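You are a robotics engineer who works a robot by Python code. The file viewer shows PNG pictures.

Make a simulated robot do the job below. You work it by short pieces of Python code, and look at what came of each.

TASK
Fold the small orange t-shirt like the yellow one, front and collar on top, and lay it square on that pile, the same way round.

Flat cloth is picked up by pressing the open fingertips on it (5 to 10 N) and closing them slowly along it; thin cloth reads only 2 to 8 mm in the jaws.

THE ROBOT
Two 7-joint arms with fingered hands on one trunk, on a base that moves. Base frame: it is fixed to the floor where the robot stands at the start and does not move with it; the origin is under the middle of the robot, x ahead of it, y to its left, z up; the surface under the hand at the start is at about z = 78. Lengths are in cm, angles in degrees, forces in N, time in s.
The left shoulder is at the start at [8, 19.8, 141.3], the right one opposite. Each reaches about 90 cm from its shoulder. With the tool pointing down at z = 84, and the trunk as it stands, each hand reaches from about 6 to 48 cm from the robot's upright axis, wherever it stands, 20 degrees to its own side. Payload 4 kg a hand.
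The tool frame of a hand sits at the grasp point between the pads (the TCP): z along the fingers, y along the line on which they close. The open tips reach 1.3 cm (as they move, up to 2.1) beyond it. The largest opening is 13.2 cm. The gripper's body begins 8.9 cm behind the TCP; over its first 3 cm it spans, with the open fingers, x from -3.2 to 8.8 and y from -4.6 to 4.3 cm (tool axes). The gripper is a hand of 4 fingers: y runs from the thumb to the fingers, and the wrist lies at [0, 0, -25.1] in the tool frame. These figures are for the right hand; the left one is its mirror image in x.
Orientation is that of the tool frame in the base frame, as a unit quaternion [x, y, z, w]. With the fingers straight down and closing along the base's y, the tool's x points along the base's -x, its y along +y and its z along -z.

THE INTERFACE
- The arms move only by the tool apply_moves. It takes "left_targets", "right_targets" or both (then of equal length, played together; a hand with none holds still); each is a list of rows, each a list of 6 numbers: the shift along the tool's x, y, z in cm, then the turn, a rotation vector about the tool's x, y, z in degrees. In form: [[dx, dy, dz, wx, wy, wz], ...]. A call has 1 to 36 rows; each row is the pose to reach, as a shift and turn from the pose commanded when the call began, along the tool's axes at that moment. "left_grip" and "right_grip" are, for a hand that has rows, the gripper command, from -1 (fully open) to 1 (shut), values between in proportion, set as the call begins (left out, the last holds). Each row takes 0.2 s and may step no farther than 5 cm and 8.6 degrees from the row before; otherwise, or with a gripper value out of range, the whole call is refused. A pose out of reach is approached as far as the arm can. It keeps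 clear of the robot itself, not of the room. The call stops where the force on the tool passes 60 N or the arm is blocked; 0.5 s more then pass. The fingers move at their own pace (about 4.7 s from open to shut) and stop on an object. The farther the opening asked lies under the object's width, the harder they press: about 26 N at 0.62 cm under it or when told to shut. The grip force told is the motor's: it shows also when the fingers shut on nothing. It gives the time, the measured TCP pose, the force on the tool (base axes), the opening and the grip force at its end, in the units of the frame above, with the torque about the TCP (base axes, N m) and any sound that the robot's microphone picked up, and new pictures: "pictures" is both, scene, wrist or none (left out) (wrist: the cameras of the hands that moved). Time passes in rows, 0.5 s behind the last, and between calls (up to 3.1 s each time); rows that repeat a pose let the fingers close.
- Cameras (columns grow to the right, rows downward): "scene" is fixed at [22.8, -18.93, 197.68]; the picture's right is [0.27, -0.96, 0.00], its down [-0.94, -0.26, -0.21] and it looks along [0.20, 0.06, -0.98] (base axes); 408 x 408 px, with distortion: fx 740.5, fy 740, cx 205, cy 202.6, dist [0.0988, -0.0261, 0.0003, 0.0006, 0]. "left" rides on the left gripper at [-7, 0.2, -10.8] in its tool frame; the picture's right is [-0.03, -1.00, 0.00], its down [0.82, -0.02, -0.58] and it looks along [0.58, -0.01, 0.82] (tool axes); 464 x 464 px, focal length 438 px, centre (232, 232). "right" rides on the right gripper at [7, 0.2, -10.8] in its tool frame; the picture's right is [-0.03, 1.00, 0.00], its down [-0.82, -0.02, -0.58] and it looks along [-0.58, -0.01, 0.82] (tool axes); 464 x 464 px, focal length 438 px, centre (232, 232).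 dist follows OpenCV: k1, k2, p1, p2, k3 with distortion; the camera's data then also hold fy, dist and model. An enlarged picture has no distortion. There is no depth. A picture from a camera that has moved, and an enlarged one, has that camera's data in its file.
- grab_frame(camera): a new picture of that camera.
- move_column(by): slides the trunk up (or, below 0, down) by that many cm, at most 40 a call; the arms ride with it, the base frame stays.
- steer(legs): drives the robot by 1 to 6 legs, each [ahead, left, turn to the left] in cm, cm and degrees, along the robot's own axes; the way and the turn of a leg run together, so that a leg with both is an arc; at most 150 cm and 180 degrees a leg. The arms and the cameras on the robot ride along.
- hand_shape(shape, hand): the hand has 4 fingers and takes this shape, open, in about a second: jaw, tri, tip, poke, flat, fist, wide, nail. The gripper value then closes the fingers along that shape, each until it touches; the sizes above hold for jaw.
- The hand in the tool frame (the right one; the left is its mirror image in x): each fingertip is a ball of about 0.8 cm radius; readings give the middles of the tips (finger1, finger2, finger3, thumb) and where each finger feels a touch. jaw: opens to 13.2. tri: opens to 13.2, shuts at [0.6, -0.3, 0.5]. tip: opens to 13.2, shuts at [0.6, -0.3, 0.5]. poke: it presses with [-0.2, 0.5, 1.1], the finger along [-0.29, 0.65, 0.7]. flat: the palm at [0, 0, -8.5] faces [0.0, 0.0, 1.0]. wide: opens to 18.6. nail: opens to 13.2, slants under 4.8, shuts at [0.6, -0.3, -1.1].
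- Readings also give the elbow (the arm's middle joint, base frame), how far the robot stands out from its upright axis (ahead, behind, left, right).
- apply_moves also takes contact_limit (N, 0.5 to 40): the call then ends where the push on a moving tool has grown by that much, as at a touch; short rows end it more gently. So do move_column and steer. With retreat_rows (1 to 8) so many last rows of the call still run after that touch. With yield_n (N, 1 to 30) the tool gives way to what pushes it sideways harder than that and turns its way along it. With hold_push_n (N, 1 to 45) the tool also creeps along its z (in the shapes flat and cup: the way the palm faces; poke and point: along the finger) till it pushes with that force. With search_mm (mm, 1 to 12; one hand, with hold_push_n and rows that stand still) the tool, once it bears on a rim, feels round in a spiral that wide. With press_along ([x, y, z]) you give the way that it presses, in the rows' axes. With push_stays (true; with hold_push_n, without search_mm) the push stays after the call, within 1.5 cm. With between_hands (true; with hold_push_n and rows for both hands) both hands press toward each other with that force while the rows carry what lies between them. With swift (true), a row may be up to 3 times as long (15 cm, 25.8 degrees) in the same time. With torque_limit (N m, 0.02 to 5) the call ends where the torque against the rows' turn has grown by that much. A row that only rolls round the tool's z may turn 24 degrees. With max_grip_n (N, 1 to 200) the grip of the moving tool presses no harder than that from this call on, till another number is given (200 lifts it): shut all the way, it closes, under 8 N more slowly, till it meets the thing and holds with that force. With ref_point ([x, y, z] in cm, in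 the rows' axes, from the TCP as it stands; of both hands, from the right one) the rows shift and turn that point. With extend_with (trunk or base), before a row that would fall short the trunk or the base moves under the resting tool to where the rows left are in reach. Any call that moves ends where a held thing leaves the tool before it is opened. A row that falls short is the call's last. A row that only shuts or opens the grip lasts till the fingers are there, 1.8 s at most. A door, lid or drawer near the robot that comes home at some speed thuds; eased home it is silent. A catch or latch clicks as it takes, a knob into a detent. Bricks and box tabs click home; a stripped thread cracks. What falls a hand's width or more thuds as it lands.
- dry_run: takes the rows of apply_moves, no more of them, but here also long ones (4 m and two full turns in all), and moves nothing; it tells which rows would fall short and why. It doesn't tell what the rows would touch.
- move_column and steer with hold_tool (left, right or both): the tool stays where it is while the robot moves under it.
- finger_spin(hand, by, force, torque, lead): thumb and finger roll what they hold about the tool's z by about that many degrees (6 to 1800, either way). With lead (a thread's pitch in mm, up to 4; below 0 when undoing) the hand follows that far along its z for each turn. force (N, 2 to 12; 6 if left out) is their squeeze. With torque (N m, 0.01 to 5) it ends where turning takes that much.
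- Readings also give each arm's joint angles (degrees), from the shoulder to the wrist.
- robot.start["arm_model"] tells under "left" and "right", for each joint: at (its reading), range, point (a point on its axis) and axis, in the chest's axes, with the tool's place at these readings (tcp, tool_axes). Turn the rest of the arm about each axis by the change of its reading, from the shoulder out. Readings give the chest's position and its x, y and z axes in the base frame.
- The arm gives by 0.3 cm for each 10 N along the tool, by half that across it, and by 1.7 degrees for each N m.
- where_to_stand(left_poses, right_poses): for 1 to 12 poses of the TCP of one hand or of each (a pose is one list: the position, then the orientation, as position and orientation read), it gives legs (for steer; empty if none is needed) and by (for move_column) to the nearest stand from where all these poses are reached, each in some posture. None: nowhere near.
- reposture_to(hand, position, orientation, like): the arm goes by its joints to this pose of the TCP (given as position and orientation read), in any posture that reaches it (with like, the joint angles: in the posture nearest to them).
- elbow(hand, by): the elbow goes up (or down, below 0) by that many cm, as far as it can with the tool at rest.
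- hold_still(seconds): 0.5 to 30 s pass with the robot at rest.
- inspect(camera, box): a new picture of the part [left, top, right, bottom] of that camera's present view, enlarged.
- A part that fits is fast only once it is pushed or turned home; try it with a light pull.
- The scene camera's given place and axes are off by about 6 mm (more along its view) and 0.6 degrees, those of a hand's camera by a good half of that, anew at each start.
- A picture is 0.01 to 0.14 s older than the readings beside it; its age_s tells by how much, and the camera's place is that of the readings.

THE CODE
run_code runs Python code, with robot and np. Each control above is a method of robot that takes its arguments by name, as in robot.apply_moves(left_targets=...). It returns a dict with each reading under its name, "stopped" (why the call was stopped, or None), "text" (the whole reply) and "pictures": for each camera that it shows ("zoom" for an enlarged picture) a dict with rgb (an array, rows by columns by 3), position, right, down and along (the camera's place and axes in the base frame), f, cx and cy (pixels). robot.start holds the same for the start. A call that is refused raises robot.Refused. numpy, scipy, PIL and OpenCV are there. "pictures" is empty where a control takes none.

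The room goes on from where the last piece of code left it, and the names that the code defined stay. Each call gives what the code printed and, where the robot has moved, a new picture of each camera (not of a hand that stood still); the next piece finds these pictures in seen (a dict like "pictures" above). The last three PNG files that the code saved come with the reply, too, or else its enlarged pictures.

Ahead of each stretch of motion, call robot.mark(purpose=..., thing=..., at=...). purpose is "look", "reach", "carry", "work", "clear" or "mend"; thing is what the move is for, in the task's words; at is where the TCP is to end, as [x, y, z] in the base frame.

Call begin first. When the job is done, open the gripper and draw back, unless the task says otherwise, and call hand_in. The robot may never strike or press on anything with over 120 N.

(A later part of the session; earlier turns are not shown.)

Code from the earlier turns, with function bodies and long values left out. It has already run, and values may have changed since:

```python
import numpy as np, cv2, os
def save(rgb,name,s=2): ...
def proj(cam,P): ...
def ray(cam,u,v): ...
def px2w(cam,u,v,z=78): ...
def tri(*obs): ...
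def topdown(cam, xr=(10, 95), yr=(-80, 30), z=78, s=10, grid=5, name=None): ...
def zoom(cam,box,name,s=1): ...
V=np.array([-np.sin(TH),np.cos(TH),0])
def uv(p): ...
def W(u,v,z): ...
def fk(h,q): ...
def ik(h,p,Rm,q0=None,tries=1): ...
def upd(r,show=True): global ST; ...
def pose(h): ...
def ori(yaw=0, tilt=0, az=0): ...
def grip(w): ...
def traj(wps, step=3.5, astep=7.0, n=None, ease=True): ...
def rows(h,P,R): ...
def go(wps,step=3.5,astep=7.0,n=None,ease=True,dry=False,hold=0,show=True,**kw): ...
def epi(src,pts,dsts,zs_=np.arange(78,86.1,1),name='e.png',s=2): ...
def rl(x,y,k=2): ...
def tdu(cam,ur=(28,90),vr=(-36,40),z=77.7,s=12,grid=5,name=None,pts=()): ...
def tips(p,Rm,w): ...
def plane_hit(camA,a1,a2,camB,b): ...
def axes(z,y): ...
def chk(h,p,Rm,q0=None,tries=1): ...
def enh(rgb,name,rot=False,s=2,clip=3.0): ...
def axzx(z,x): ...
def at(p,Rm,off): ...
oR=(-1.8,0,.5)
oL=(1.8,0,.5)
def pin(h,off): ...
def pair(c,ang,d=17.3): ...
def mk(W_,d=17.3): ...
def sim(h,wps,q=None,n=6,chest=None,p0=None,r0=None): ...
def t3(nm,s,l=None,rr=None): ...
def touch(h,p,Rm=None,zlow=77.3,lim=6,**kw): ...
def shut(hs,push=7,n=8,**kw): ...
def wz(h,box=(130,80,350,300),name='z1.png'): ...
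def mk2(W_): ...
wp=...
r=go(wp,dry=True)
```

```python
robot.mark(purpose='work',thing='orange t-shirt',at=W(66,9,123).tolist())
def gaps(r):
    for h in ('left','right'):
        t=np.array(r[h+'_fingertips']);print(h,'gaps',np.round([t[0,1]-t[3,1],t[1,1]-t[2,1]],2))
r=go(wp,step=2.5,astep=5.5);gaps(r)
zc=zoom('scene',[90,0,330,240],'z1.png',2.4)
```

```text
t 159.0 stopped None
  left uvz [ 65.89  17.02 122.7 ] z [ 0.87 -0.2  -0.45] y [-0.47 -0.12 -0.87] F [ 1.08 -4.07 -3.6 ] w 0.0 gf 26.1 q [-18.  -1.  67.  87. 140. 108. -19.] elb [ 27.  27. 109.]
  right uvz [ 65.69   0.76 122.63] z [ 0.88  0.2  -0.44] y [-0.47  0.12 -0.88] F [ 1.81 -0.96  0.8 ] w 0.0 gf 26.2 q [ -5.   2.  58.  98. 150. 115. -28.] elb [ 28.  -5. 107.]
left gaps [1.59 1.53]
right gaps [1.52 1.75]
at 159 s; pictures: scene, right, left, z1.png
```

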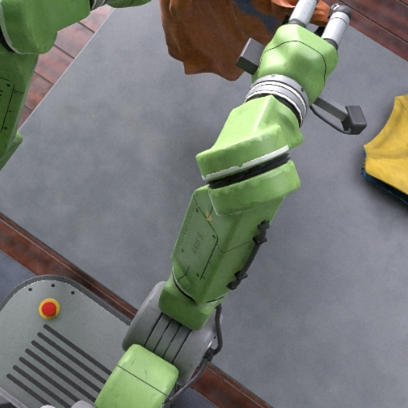

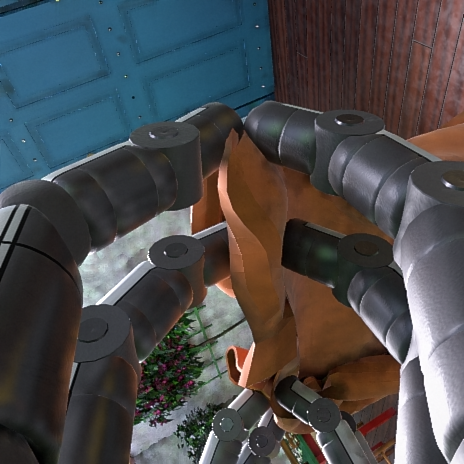

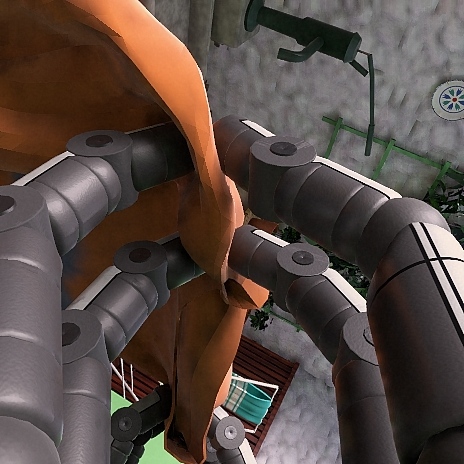

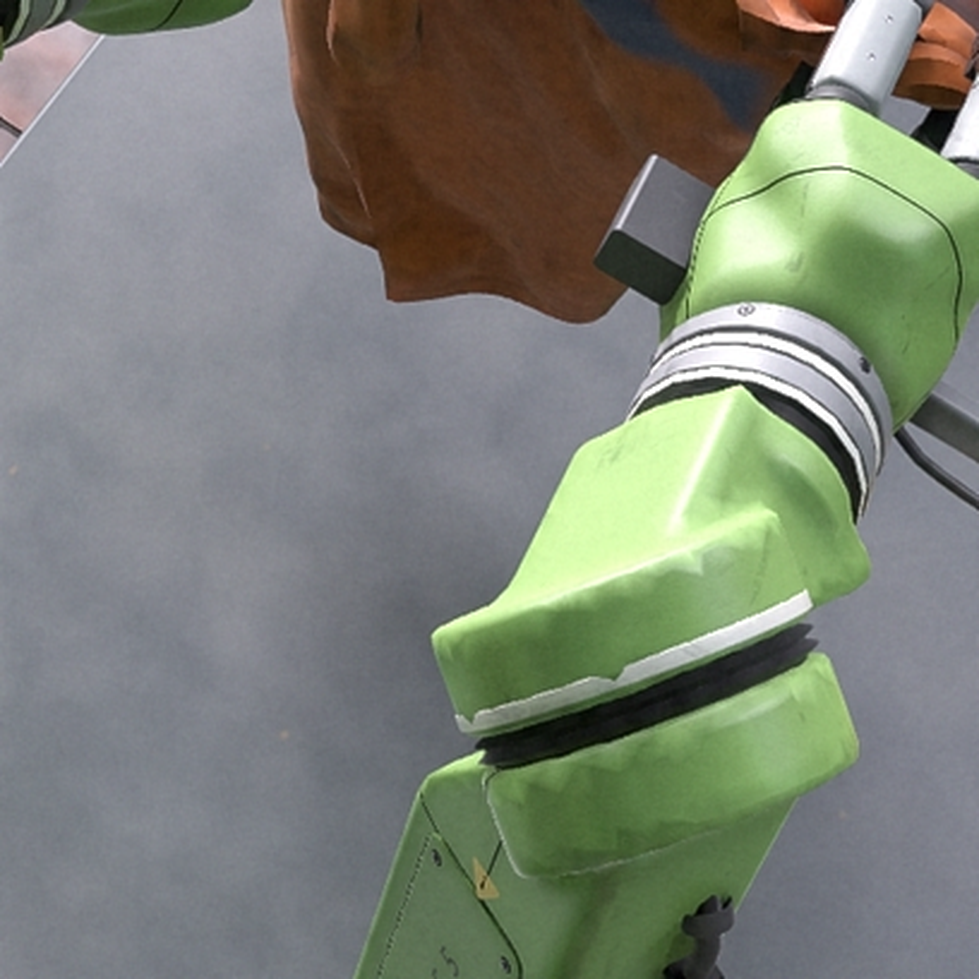

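```python
wp=mk2([((80,10,121),0,12.5,(90,62,-11),(90,62,11)),
        ((78,10,115.5),0,12.5,(90,56,-12),(90,56,12)),
        ((66,10,104.5),0,12.5,(90,45,-15),(90,45,15)),
        ((52,10,91.5),0,12.5,(90,34,-22),(90,34,22)),
        ((42,10,83.5),0,12.5,(90,26,-30),(90,26,30)),
        ((34.5,10,81),0,12.5,(90,22,-35),(90,22,35))])
sim('left',wp['left']);sim('right',wp['right'])
r=go(wp,dry=True)
if 'every row' in r['text']:
    robot.mark(purpose='work',thing='orange t-shirt',at=W(34.5,10,81).tolist())
    r=go(wp,step=3,astep=7);gaps(r)
    zc=zoom('scene',[40,0,340,300],'z1.png',2.4)
```

```text
left [ 79.7  18.1 120.9] maxerr 0.0 end 0.0 q [-13.  24.  50.  63. 152.  90. -14.] elbow [ 35.  27. 113.] wrist [ 58.  22. 133.]
left [ 77.8  18.1 115.5] maxerr 0.0 end 0.0 q [-13.  19.  51.  65. 151.  94. -16.] elbow [ 34.  28. 111.] wrist [ 57.  22. 130.]
left [ 65.8  18.1 104.5] maxerr 0.0 end 0.0 q [-15.  -7.  57.  82. 146. 106. -18.] elbow [ 25.  29. 104.] wrist [ 49.  23. 122.]
left [51.8 18.1 91.5] maxerr 0.0 end 0.0 q [-19. -32.  52. 100. 149. 104. -13.] elbow [ 12.  33. 100.] wrist [ 39.  23. 112.]
left [41.9 18.1 83.6] maxerr 0.0 end 0.0 q [-24. -44.  45. 107. 153.  98.  -6.] elbow [  5.  36. 100.] wrist [ 32.  24. 106.]
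left [34.4 18.1 81.1] maxerr 0.0 end 0.0 q [-32. -52.  41. 113. 152.  96.   3.] elbow [  1.  40. 102.] wrist [ 27.  24. 104.]
right [ 79.7   1.9 120.9] maxerr 0.0 end 0.0 q [ -5.  26.  42.  72. 156.  95. -21.] elbow [ 36.  -4. 111.] wrist [ 58.  -2. 133.]
right [ 77.8   1.9 115.5] maxerr 0.0 end 0.0 q [ -5.  21.  43.  74. 155.  99. -23.] elbow [ 34.  -5. 109.] wrist [ 57.  -2. 130.]
right [ 65.8   1.9 104.5] maxerr 0.0 end 0.0 q [ -6.  -4.  49.  91. 150. 111. -27.] elbow [ 25.  -5. 103.] wrist [ 49.  -3. 122.]
right [51.8  1.9 91.5] maxerr 0.0 end 0.0 q [ -7. -29.  43. 108. 153. 109. -25.] elbow [11. -7. 99.] wrist [ 39.  -3. 112.]
right [41.9  1.9 83.6] maxerr 0.0 end 0.0 q [ -9. -41.  36. 115. 157. 103. -22.] elbow [ 3. -8. 99.] wrist [ 32.  -4. 106.]
right [34.4  1.9 81.1] maxerr 0.0 end 0.0 q [-12. -51.  31. 122. 158.  98. -17.] elbow [ -3. -10. 101.] wrist [ 27.  -4. 104.]
25 rows: every row is in reach
left fingertips at the last pose, as now bent (base frame): [[37.9, 7.8, 79.6], [37.2, 4.4, 80.5], [38.5, 4.0, 81.0], [39.4, 7.6, 80.1]]
right fingertips at the last pose, as now bent (base frame): [[32.0, -10.6, 79.9], [32.2, -7.0, 80.6], [33.8, -7.6, 81.1], [33.3, -11.1, 80.3]]
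t 169.6 stopped None
  left uvz [34.66 18.09 80.89] z [ 0.31 -0.22 -0.92] y [-0.95 -0.04 -0.31] F [ 0.3  -1.48 -0.1 ] w 0.0 gf 26.1 q [-31. -52.  40. 113. 153.  95.   2.] elb [  1.  39. 101.]
  right uvz [34.38  2.07 81.09] z [ 0.31  0.22 -0.93] y [-0.95  0.04 -0.31] F [1.2  0.52 1.4 ] w 0.0 gf 26.1 q [-13. -51.  32. 122. 158.  98. -17.] elb [ -3. -10. 101.]
left gaps [1.59 1.52]
right gaps [1.52 1.66]
at 170 s; pictures: scene, right, left, z1.png
```

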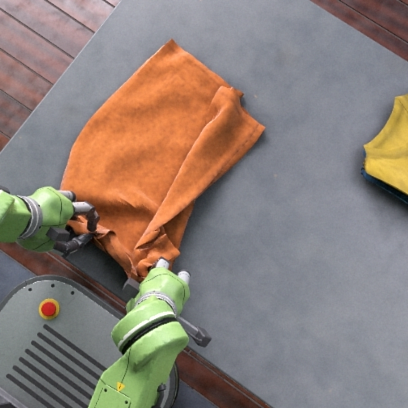

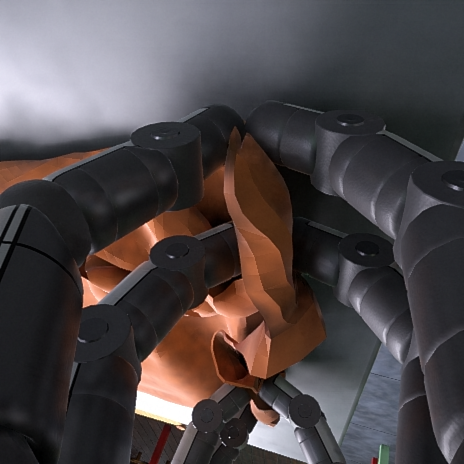

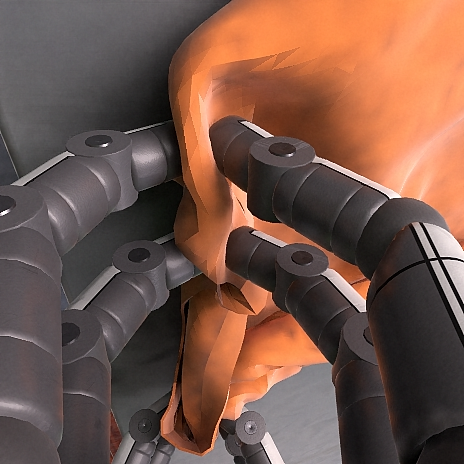

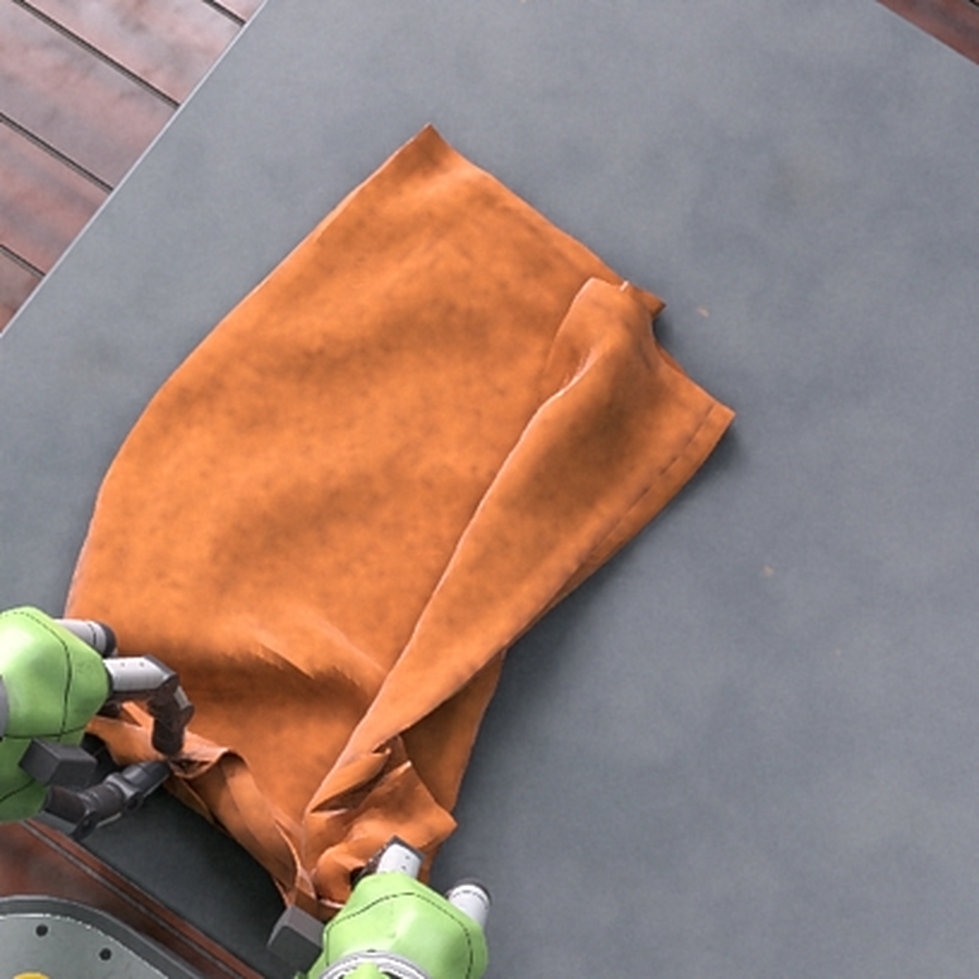

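```python
S2=robot.grab_frame(camera='scene')['pictures']['scene']
zc=zoom('scene',[20,20,300,300],'z1.png',2.4)
tdu(zc,(26,80),(-14,38),z=78.3,s=18,grid=2,name='t1.png')
zl=zoom('left',[0,0,464,464],'z2.png',2)
```

```text
at 170 s; pictures: z1.png, t1.png, z2.png
```

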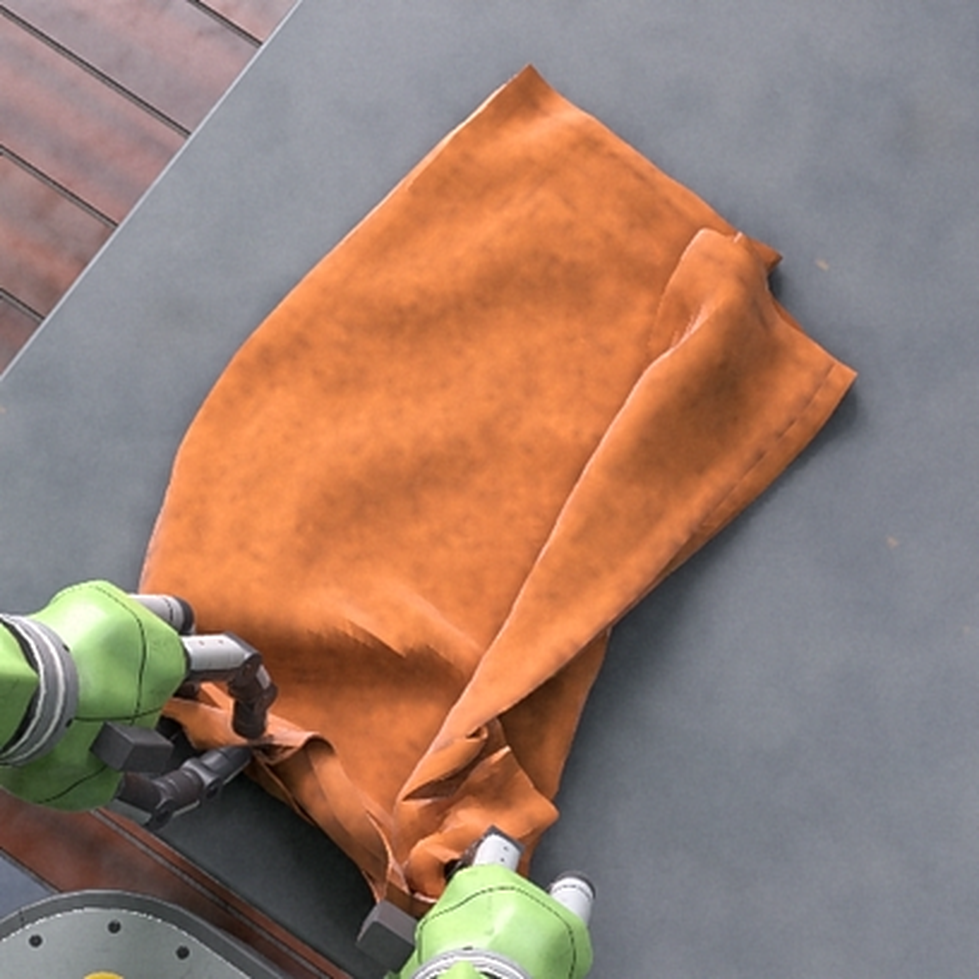

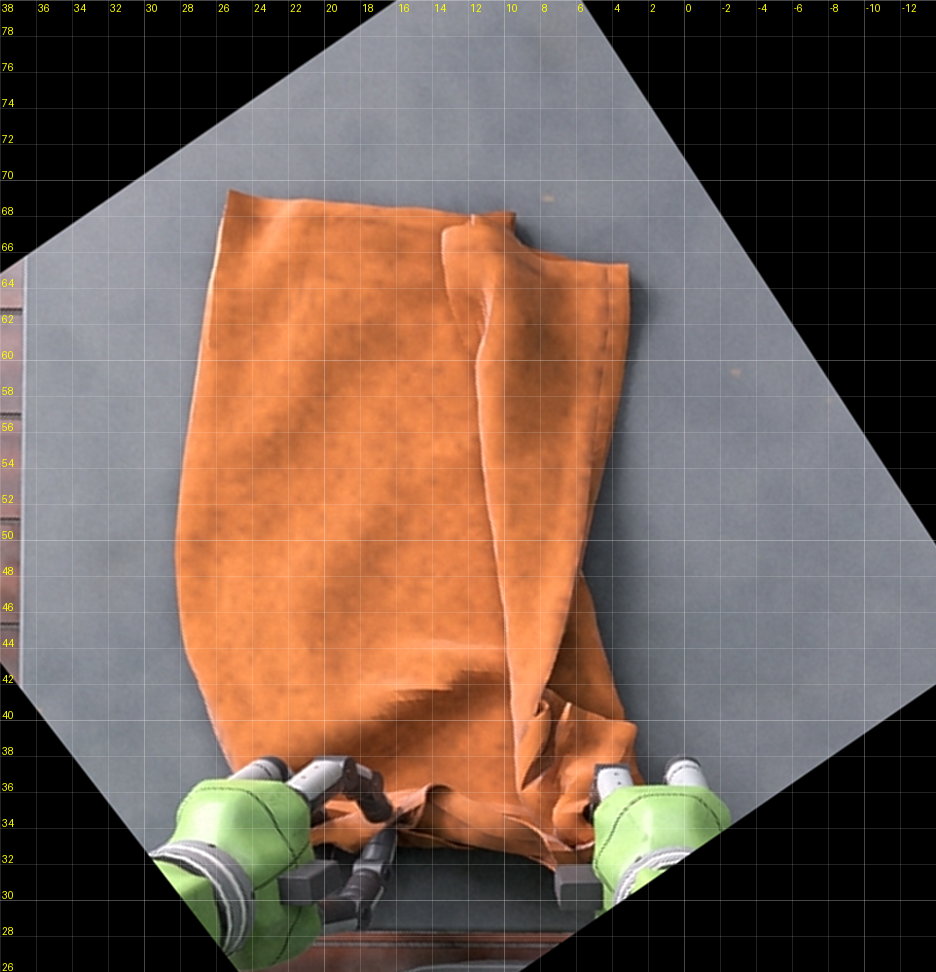

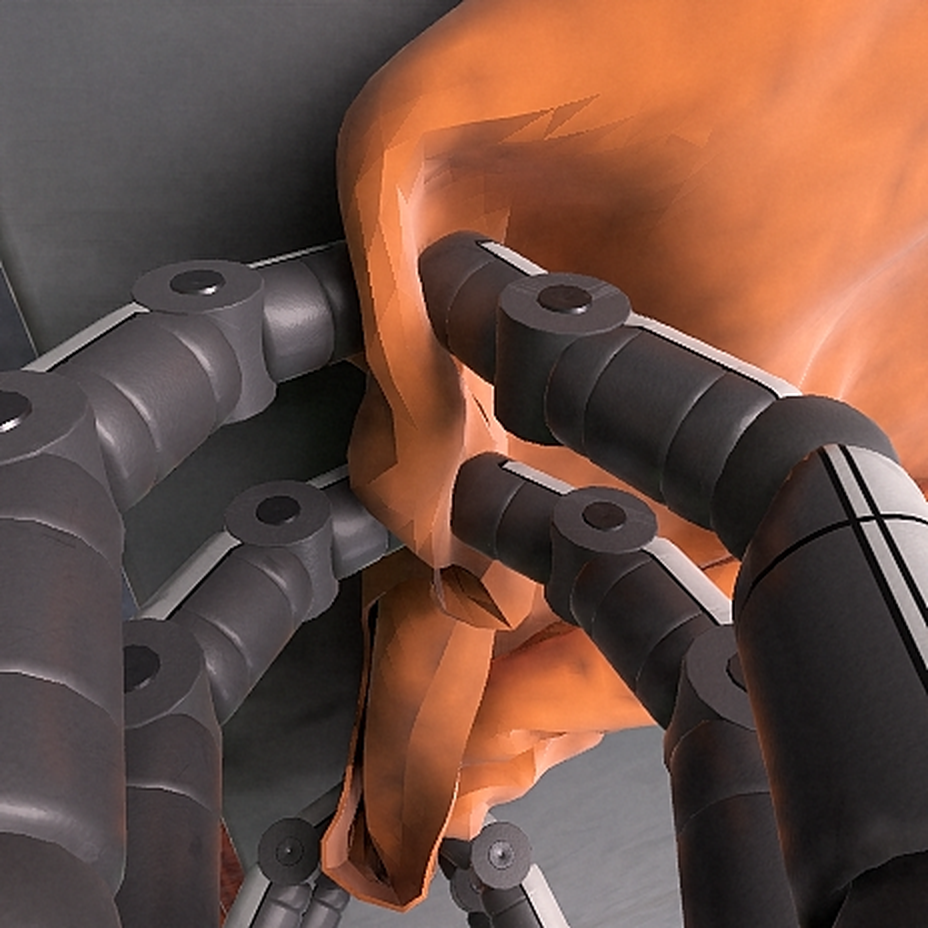

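```python
wp=mk2([((42,10,89),0,12.5,(80,22,-35),(90,24,30)),
        ((54,10,102),0,12.5,(35,25,-20),(90,30,25))])
sim('left',wp['left'])
r=go(wp,dry=True)
if 'every row' in r['text']:
    robot.mark(purpose='mend',thing='orange t-shirt',at=W(54,10,102).tolist())
    r=go(wp,step=3,astep=7);gaps(r)
    zc=zoom('scene',[20,0,300,280],'z1.png',2.4)
```

```text
left [42.2 18.1 89.2] maxerr 0.0 end 0.0 q [-22. -44.  58. 103. 145. 119. -27.] elbow [  8.  34. 101.] wrist [ 35.  24. 112.]
left [ 55.2  17.4 102.9] maxerr 0.0 end 0.0 q [-19. -23.  85.  68. 131. 133. -85.] elbow [ 21.  29. 109.] wrist [ 45.  21. 126.]
12 rows: every row is in reach
left fingertips at the last pose, as now bent (base frame): [[59.2, 0.4, 102.4], [56.1, -1.3, 101.6], [56.4, -2.7, 102.2], [59.7, -1.0, 103.0]]
right fingertips at the last pose, as now bent (base frame): [[50.5, -17.1, 100.8], [50.7, -13.4, 101.3], [52.1, -14.0, 102.1], [51.8, -17.6, 101.4]]
t 173.5 stopped None
  left uvz [ 55.2   17.28 102.91] z [ 0.4  -0.14 -0.91] y [-0.5   0.79 -0.34] F [-1.28 -1.18 -3.3 ] w 0.0 gf 25.9 q [-20. -23.  84.  69. 130. 134. -86.] elb [ 21.  29. 108.]
  right uvz [ 53.98   1.92 102.  ] z [ 0.45  0.21 -0.87] y [-0.89  0.05 -0.45] F [ 0.23 -0.98  1.8 ] w 0.0 gf 26.1 q [ -6. -22.  66.  94. 136. 140. -42.] elb [ 19.  -6. 104.]
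left gaps [1.59 1.49]
right gaps [1.52 1.66]
at 174 s; pictures: scene, right, left, z1.png
```

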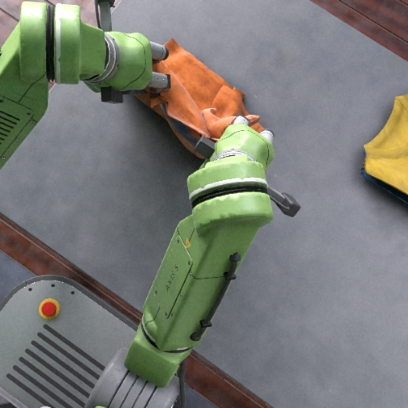

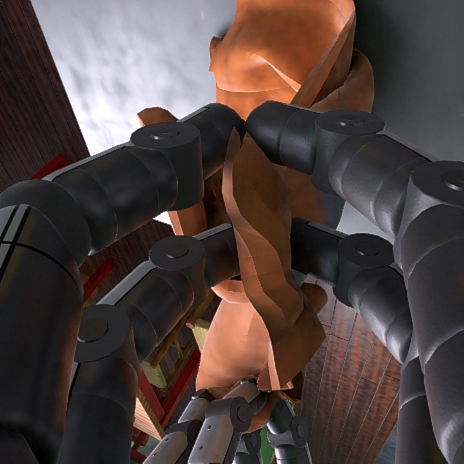

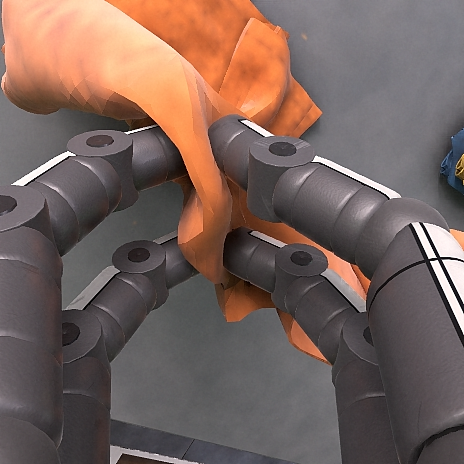

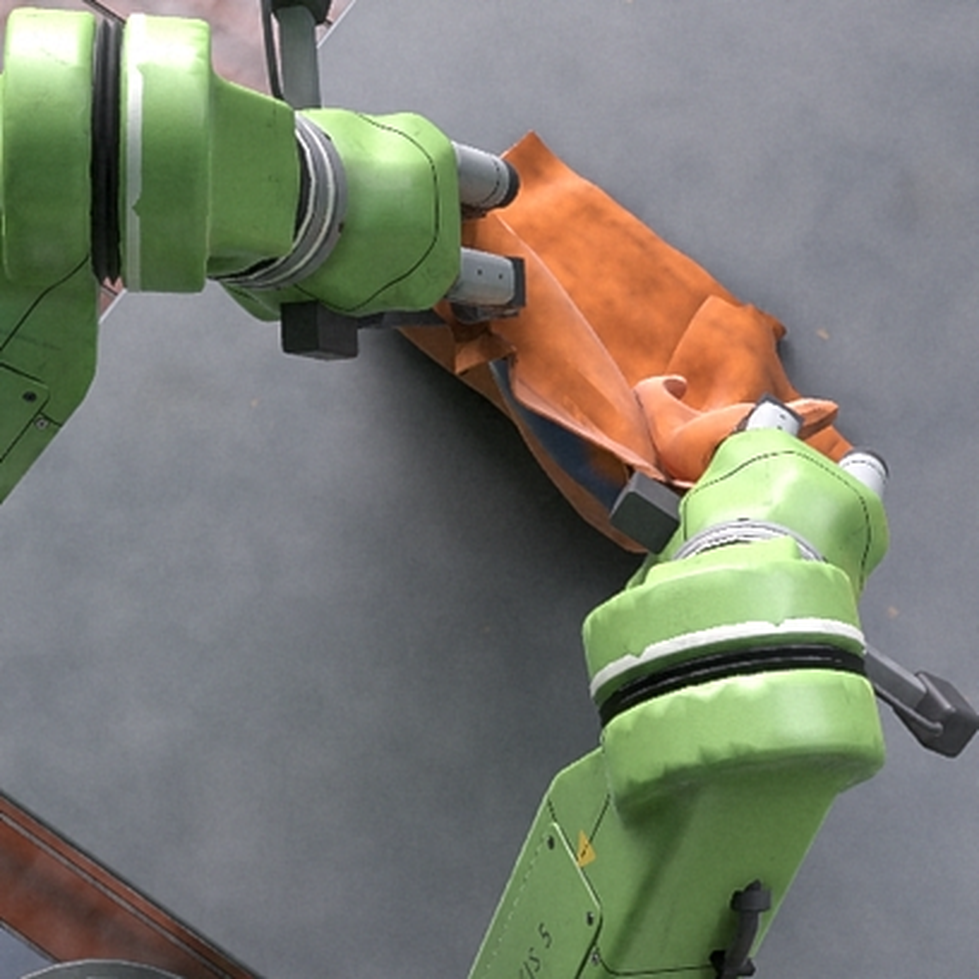

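```python
zl=zoom('left',[0,0,250,250],'z1.png',2)
zr=zoom('right',[230,130,430,330],'z2.png',2)
Lc=seen['left']
for a in [(5,80),(45,112),(100,112),(5,5)]:
    print(a,[uv(px2w(Lc,*a,z)).round(1) for z in (98,94,90)])
for a in [(320,295),(340,215)]:
    o,d=ray(seen['right'],*a);print(a,[uv(o+d*(v-o@V)/(d@V)).round(1) for v in (15,22,28,34)])
```

```text
(5, 80) [array([55. , 24.2, 98. ]), array([54.7, 24.5, 94. ]), array([54.4, 24.8, 90. ])]
(45, 112) [array([54.7, 22.8, 98. ]), array([54.3, 22.7, 94. ]), array([54. , 22.7, 90. ])]
(100, 112) [array([55.6, 21.3, 98. ]), array([55.5, 20.9, 94. ]), array([55.4, 20.4, 90. ])]
(5, 5) [array([57. , 25.1, 98. ]), array([57.1, 25.7, 94. ]), array([57.3, 26.2, 90. ])]
(320, 295) [array([52.6, 15. , 94.9]), array([53.7, 22. , 90.2]), array([54.6, 28. , 86.2]), array([55.5, 34. , 82.1])]
(340, 215) [array([53.6, 15. , 88. ]), array([54.9, 22. , 81.1]), array([56. , 28. , 75.3]), array([57.2, 34. , 69.4])]
at 174 s; pictures: z1.png, z2.png
```

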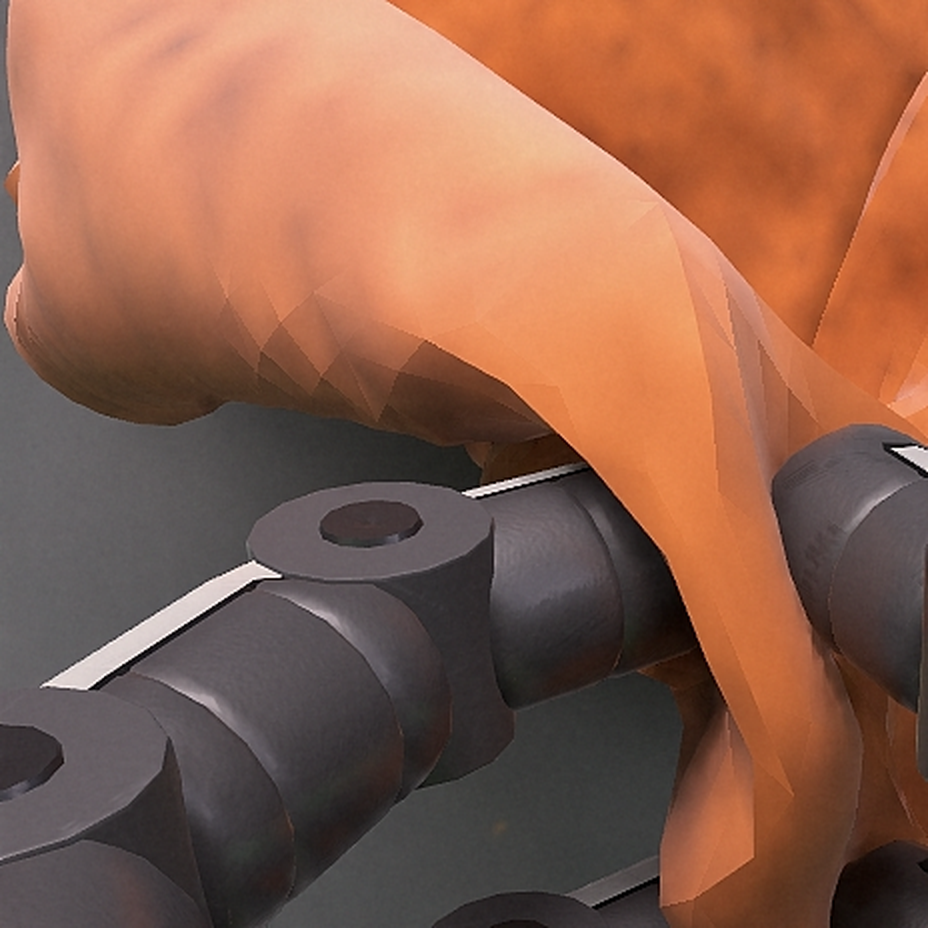

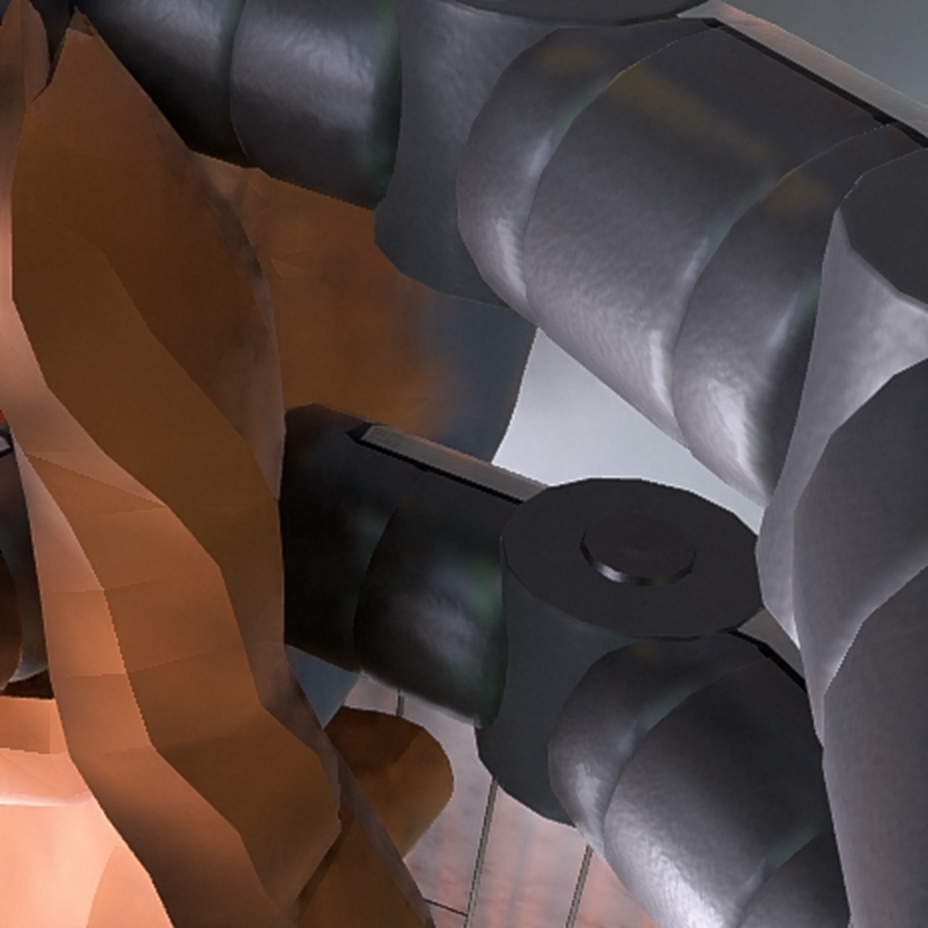

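```python
wp=mk2([((52,13,97.5),0,12.5,(5,20,-20),(90,27,25)),
        ((48,8,91.5),0,12.5,(15,20,-25),(90,25,28)),
        ((43,3.5,86),0,12.5,(45,20,-30),(90,22,32)),
        ((35,2.5,81),0,12.5,(85,20,-40),(90,20,40))])
sim('left',wp['left']);sim('right',wp['right'])
r=go(wp,dry=True)
if 'every row' in r['text']:
    robot.mark(purpose='mend',thing='orange t-shirt',at=W(35,2.5,81).tolist())
    r=go(wp,step=2.5,astep=7);gaps(r)
    zc=zoom('scene',[40,30,340,330],'z1.png',2.4)
    tdu(zc,(26,80),(-18,36),z=78.3,s=18,grid=2,name='t1.png')
```

```text
left [53.5 19.5 98.5] maxerr 0.0 end 0.0 q [ -17.  -29.   87.   66.  134.  130. -115.] elbow [ 19.  30. 108.] wrist [ 45.  22. 122.]
left [49.5 14.8 92.4] maxerr 0.0 end 0.0 q [-25. -34.  76.  76. 138. 122. -91.] elbow [ 16.  31. 105.] wrist [ 42.  18. 116.]
left [44.1 11.1 86.6] maxerr 0.0 end 0.0 q [-35. -36.  63.  86. 141. 113. -48.] elbow [ 12.  32. 102.] wrist [ 37.  15. 110.]
left [35.1 10.6 81.1] maxerr 0.0 end 0.0 q [-45. -44.  49. 100. 146. 102.   8.] elbow [  7.  38. 100.] wrist [ 28.  16. 105.]
right [51.9  4.9 97.6] maxerr 0.0 end 0.0 q [-13. -25.  60.  97. 136. 135. -34.] elbow [ 17.  -5. 102.] wrist [ 42.   0. 120.]
right [47.9 -0.1 91.6] maxerr 0.0 end 0.0 q [ -4. -33.  52. 105. 146. 126. -37.] elbow [ 11.  -7. 100.] wrist [ 39.  -5. 114.]
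right [42.9 -4.6 86.1] maxerr 0.0 end 0.0 q [  7. -41.  46. 109. 153. 120. -44.] elbow [  6.  -6. 100.] wrist [ 35. -10. 109.]
right [34.9 -5.6 81.1] maxerr 0.0 end 0.0 q [ 15. -51.  39. 116. 160. 111. -49.] elbow [ -1.  -3. 101.] wrist [ 28. -11. 105.]
20 rows: right hand would fall short: row 18, 19, 20 (row 18: the arm would meet the robot's body; short by 1.5 cm and 1.0 degrees; the last pose is in reach with the trunk moved by -10.0 cm; with extend_with the robot looks for a place from which the rows are in reach)
left fingertips at the last pose, as now bent (base frame): [[35.9, 0.7, 79.9], [34.8, -2.7, 80.6], [36.1, -3.2, 81.2], [37.4, 0.3, 80.3]]
right fingertips at the last pose, as now bent (base frame): [[29.8, -18.0, 80.0], [30.0, -14.4, 80.7], [31.6, -15.0, 81.2], [31.2, -18.5, 80.3]]
at 174 s; pictures: scene
```

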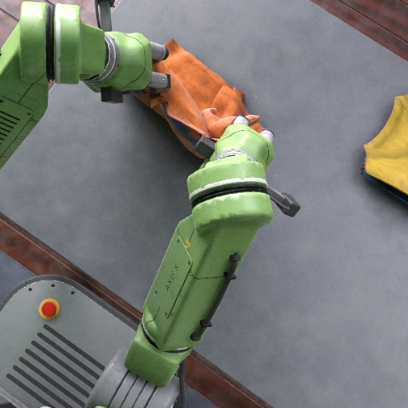

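```python
wp=mk2([((52,13,97.5),0,12.5,(5,20,-20),(90,27,25)),
        ((48,8,91.5),0,12.5,(15,20,-25),(90,22,28)),
        ((43,3.5,86),0,12.5,(45,20,-35),(90,15,35)),
        ((35.5,2.5,81),0,12.5,(85,20,-45),(90,10,45))])
r=go(wp,dry=True)
if 'every row' in r['text']:
    robot.mark(purpose='mend',thing='orange t-shirt',at=W(35.5,2.5,81).tolist())
    r=go(wp,step=2.5,astep=7);gaps(r)
    zc=zoom('scene',[40,30,340,330],'z1.png',2.4)
    tdu(zc,(26,80),(-18,36),z=78.3,s=18,grid=2,name='t1.png')
```

```text
20 rows: every row is in reach
left fingertips at the last pose, as now bent (base frame): [[36.3, 0.6, 79.9], [35.3, -2.8, 80.6], [36.6, -3.3, 81.2], [37.9, 0.2, 80.3]]
right fingertips at the last pose, as now bent (base frame): [[30.2, -18.2, 80.5], [30.5, -14.5, 81.0], [32.1, -15.1, 81.2], [31.6, -18.7, 80.6]]
t 178.2 stopped None
  left uvz [35.42 10.66 81.16] z [ 0.24 -0.25 -0.94] y [-0.96  0.06 -0.26] F [ 1.54 -2.01 -0.2 ] w 0.0 gf 26.3 q [-42. -42.  45. 103. 149. 104.   4.] elb [  7.  37. 100.]
  right uvz [35.33 -5.64 81.34] z [ 0.12  0.12 -0.99] y [-0.99  0.01 -0.12] F [1.59 1.82 1.4 ] w 0.0 gf 26.1 q [  5. -50.  48. 108. 144. 124. -46.] elb [  2.  -6. 101.]
left gaps [1.59 1.49]
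right gaps [1.56 1.78]
at 178 s; pictures: scene, right, left, z1.png, t1.png
```

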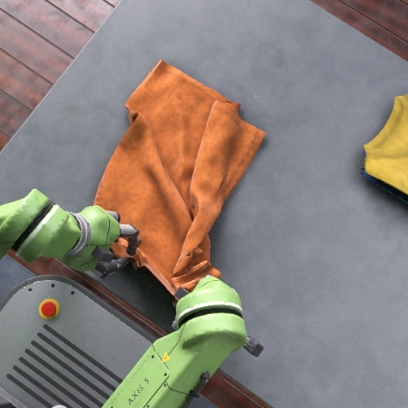

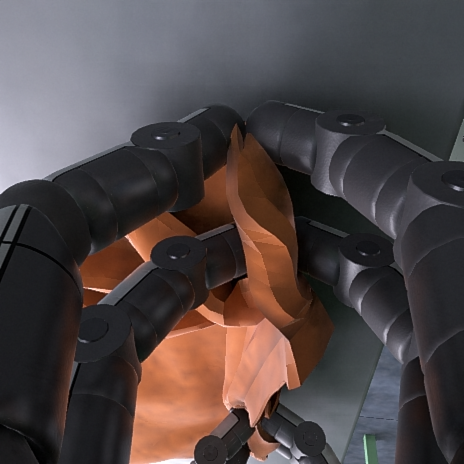

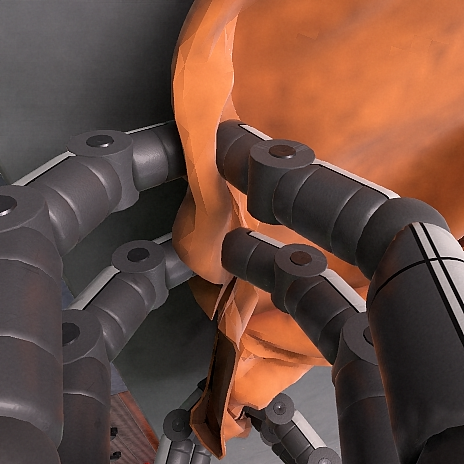

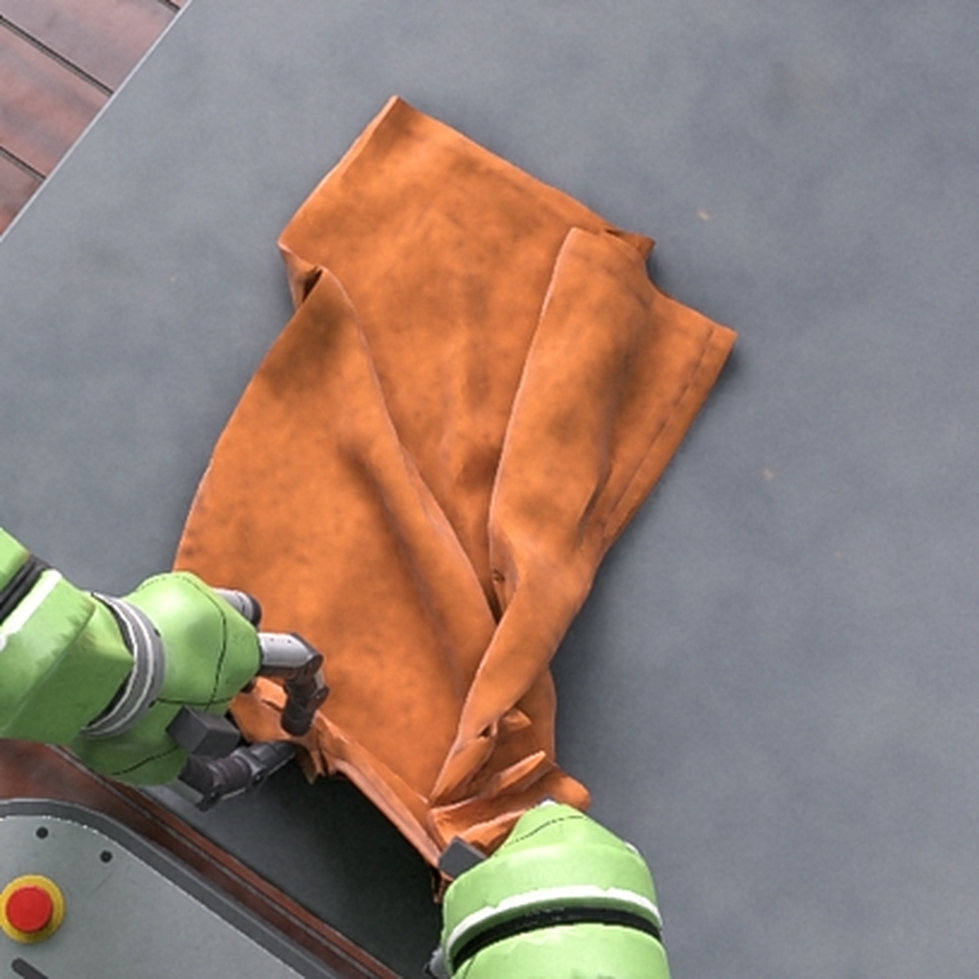

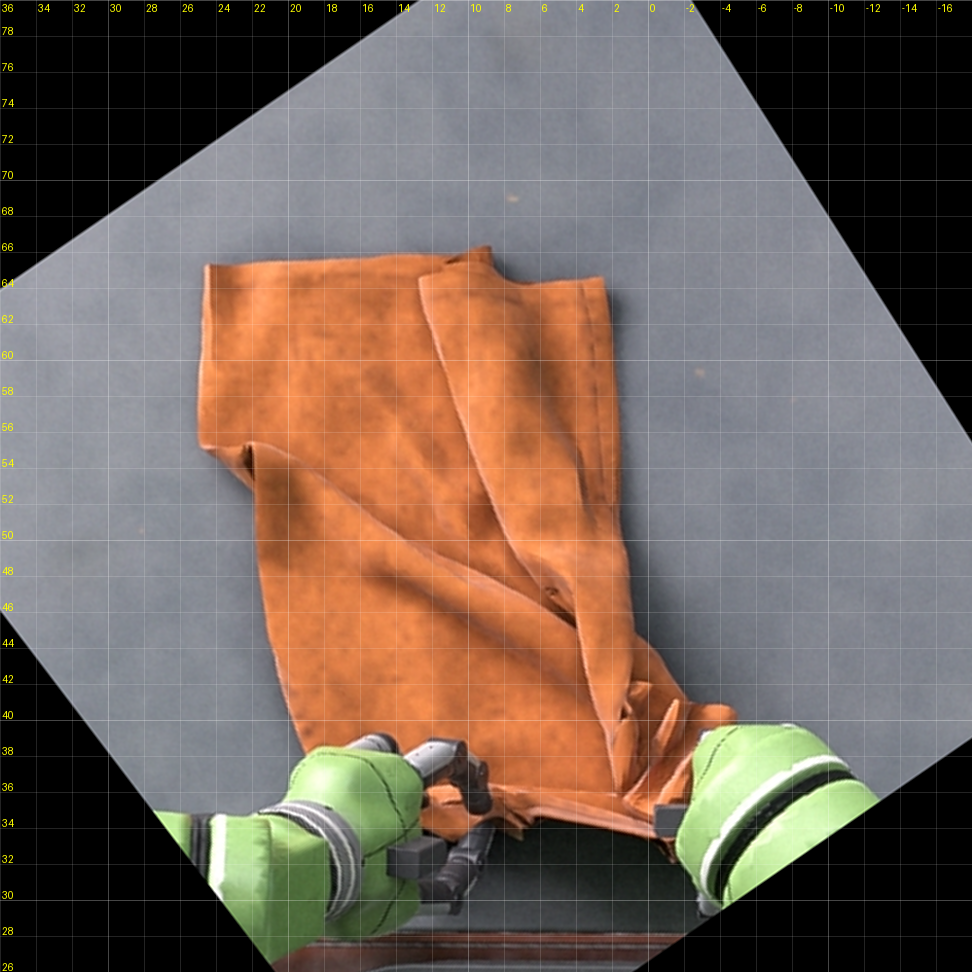

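```python
robot.mark(purpose='clear',thing='orange t-shirt',at=W(37,12,88).tolist())
r=go({'left':[((35.4,10.7,80.8),None)]},n=1,hold=5,left_grip=grip(4.6),show=False)
robot.mark(purpose='reach',thing='orange t-shirt',at=W(61.2,3.1,79.3).tolist())
wp={'left':[((34.5,11.5,87),None),((48,9,91),ori(45,8,-30)),((61,3.4,85),ori(0,0,0))]}
sim('left',wp['left'])
r=go(wp,dry=True)
if 'every row' in r['text']:
    r=go(wp,step=3.5)
    Lb=robot.grab_frame(camera='left')['pictures']['left'];save(Lb['rgb'][::-1,::-1],'r.png',2)
    tdu(Lb,(50,70),(-6,14),z=78.3,s=45,grid=1,name='t1.png',pts=tips((61.2,3.1,79),ori(0),4.6))
```

```text
Traceback (most recent call last):
  File "code68", line 6, in <module>
    sim('left',wp['left'])
    ~~~^^^^^^^^^^^^^^^^^^^
  File "code53", line 9, in sim
    p=np.array(p,float);sl=Slerp([0,1],Rot.concatenate([r0,r]));em=0
                                       ~~~~~~~~~~~~~~~^^^^^^^^
TypeError: input must contain Rotation objects only
at 180 s; pictures: scene, left
```

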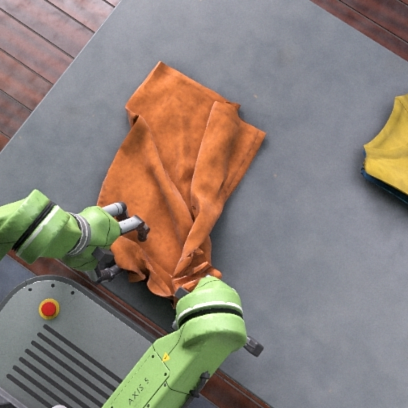

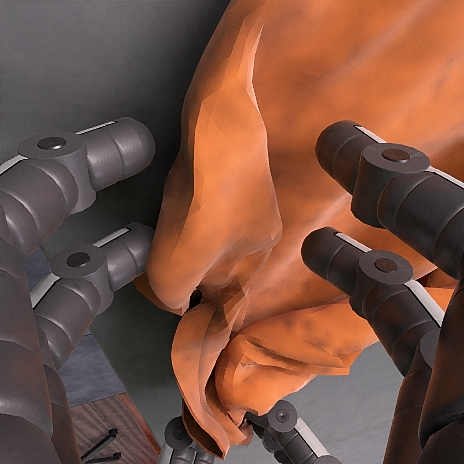

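```python
_sim=sim
def sim(h,wps,**k):
    r0=k.get('r0') or pose(h)[1];o=[]
    for p,r in wps:
        r0=r0 if r is None else r;o.append((p,r0))
    return _sim(h,o,**k)
wp={'left':[((35,12,87),None),((48,10,91),ori(45,8,-30)),((61,3.4,85),ori(0,0,0))]}
sim('left',wp['left'])
r=go(wp,dry=True)
if 'every row' in r['text']:
    r=go(wp,step=3.5)
    Lb=robot.grab_frame(camera='left')['pictures']['left'];save(Lb['rgb'],'r.png',2)
    tdu(Lb,(50,70),(-6,14),z=78.3,s=45,grid=1,name='t1.png',pts=tips((61.2,3.1,79),ori(0),4.6))
```

```text
left [35. 12. 87.] maxerr 0.0 end 0.0 q [-40. -47.  54. 108. 143. 117.  -4.] elbow [  7.  37. 101.] wrist [ 29.  18. 111.]
left [48. 10. 91.] maxerr 0.0 end 0.0 q [-32. -19.  75.  60. 128. 137. -64.] elbow [ 20.  27. 106.] wrist [ 45.  12. 116.]
left [61.   3.4 85. ] maxerr 0.0 end 0.0 q [-31.  36.  34.  22. 143. 112. -96.] elbow [ 35.  19. 113.] wrist [ 61.   3. 110.]
17 rows: every row is in reach
left fingertips at the last pose, as now bent (base frame): [[61.6, -14.2, 84.4], [58.2, -13.1, 84.3], [56.2, -19.0, 84.4], [59.7, -20.1, 84.3]]
t 183.6 stopped None
  left uvz [61.09  3.43 84.87] z [-0.  0. -1.] y [-0.  1.  0.] F [-2.1  -1.89 -1.3 ] w 4.53 gf 0.1 q [-31.  36.  35.  21. 143. 112. -96.] elb [ 35.  19. 113.]
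  right uvz [35.39 -5.72 81.31] z [ 0.12  0.12 -0.99] y [-0.99  0.01 -0.12] F [1.45 0.39 1.5 ] w 0.0 gf 25.8 q [  5. -50.  48. 108. 144. 124. -46.] elb [  2.  -6. 101.]
at 184 s; pictures: scene, left, r.png, t1.png
```

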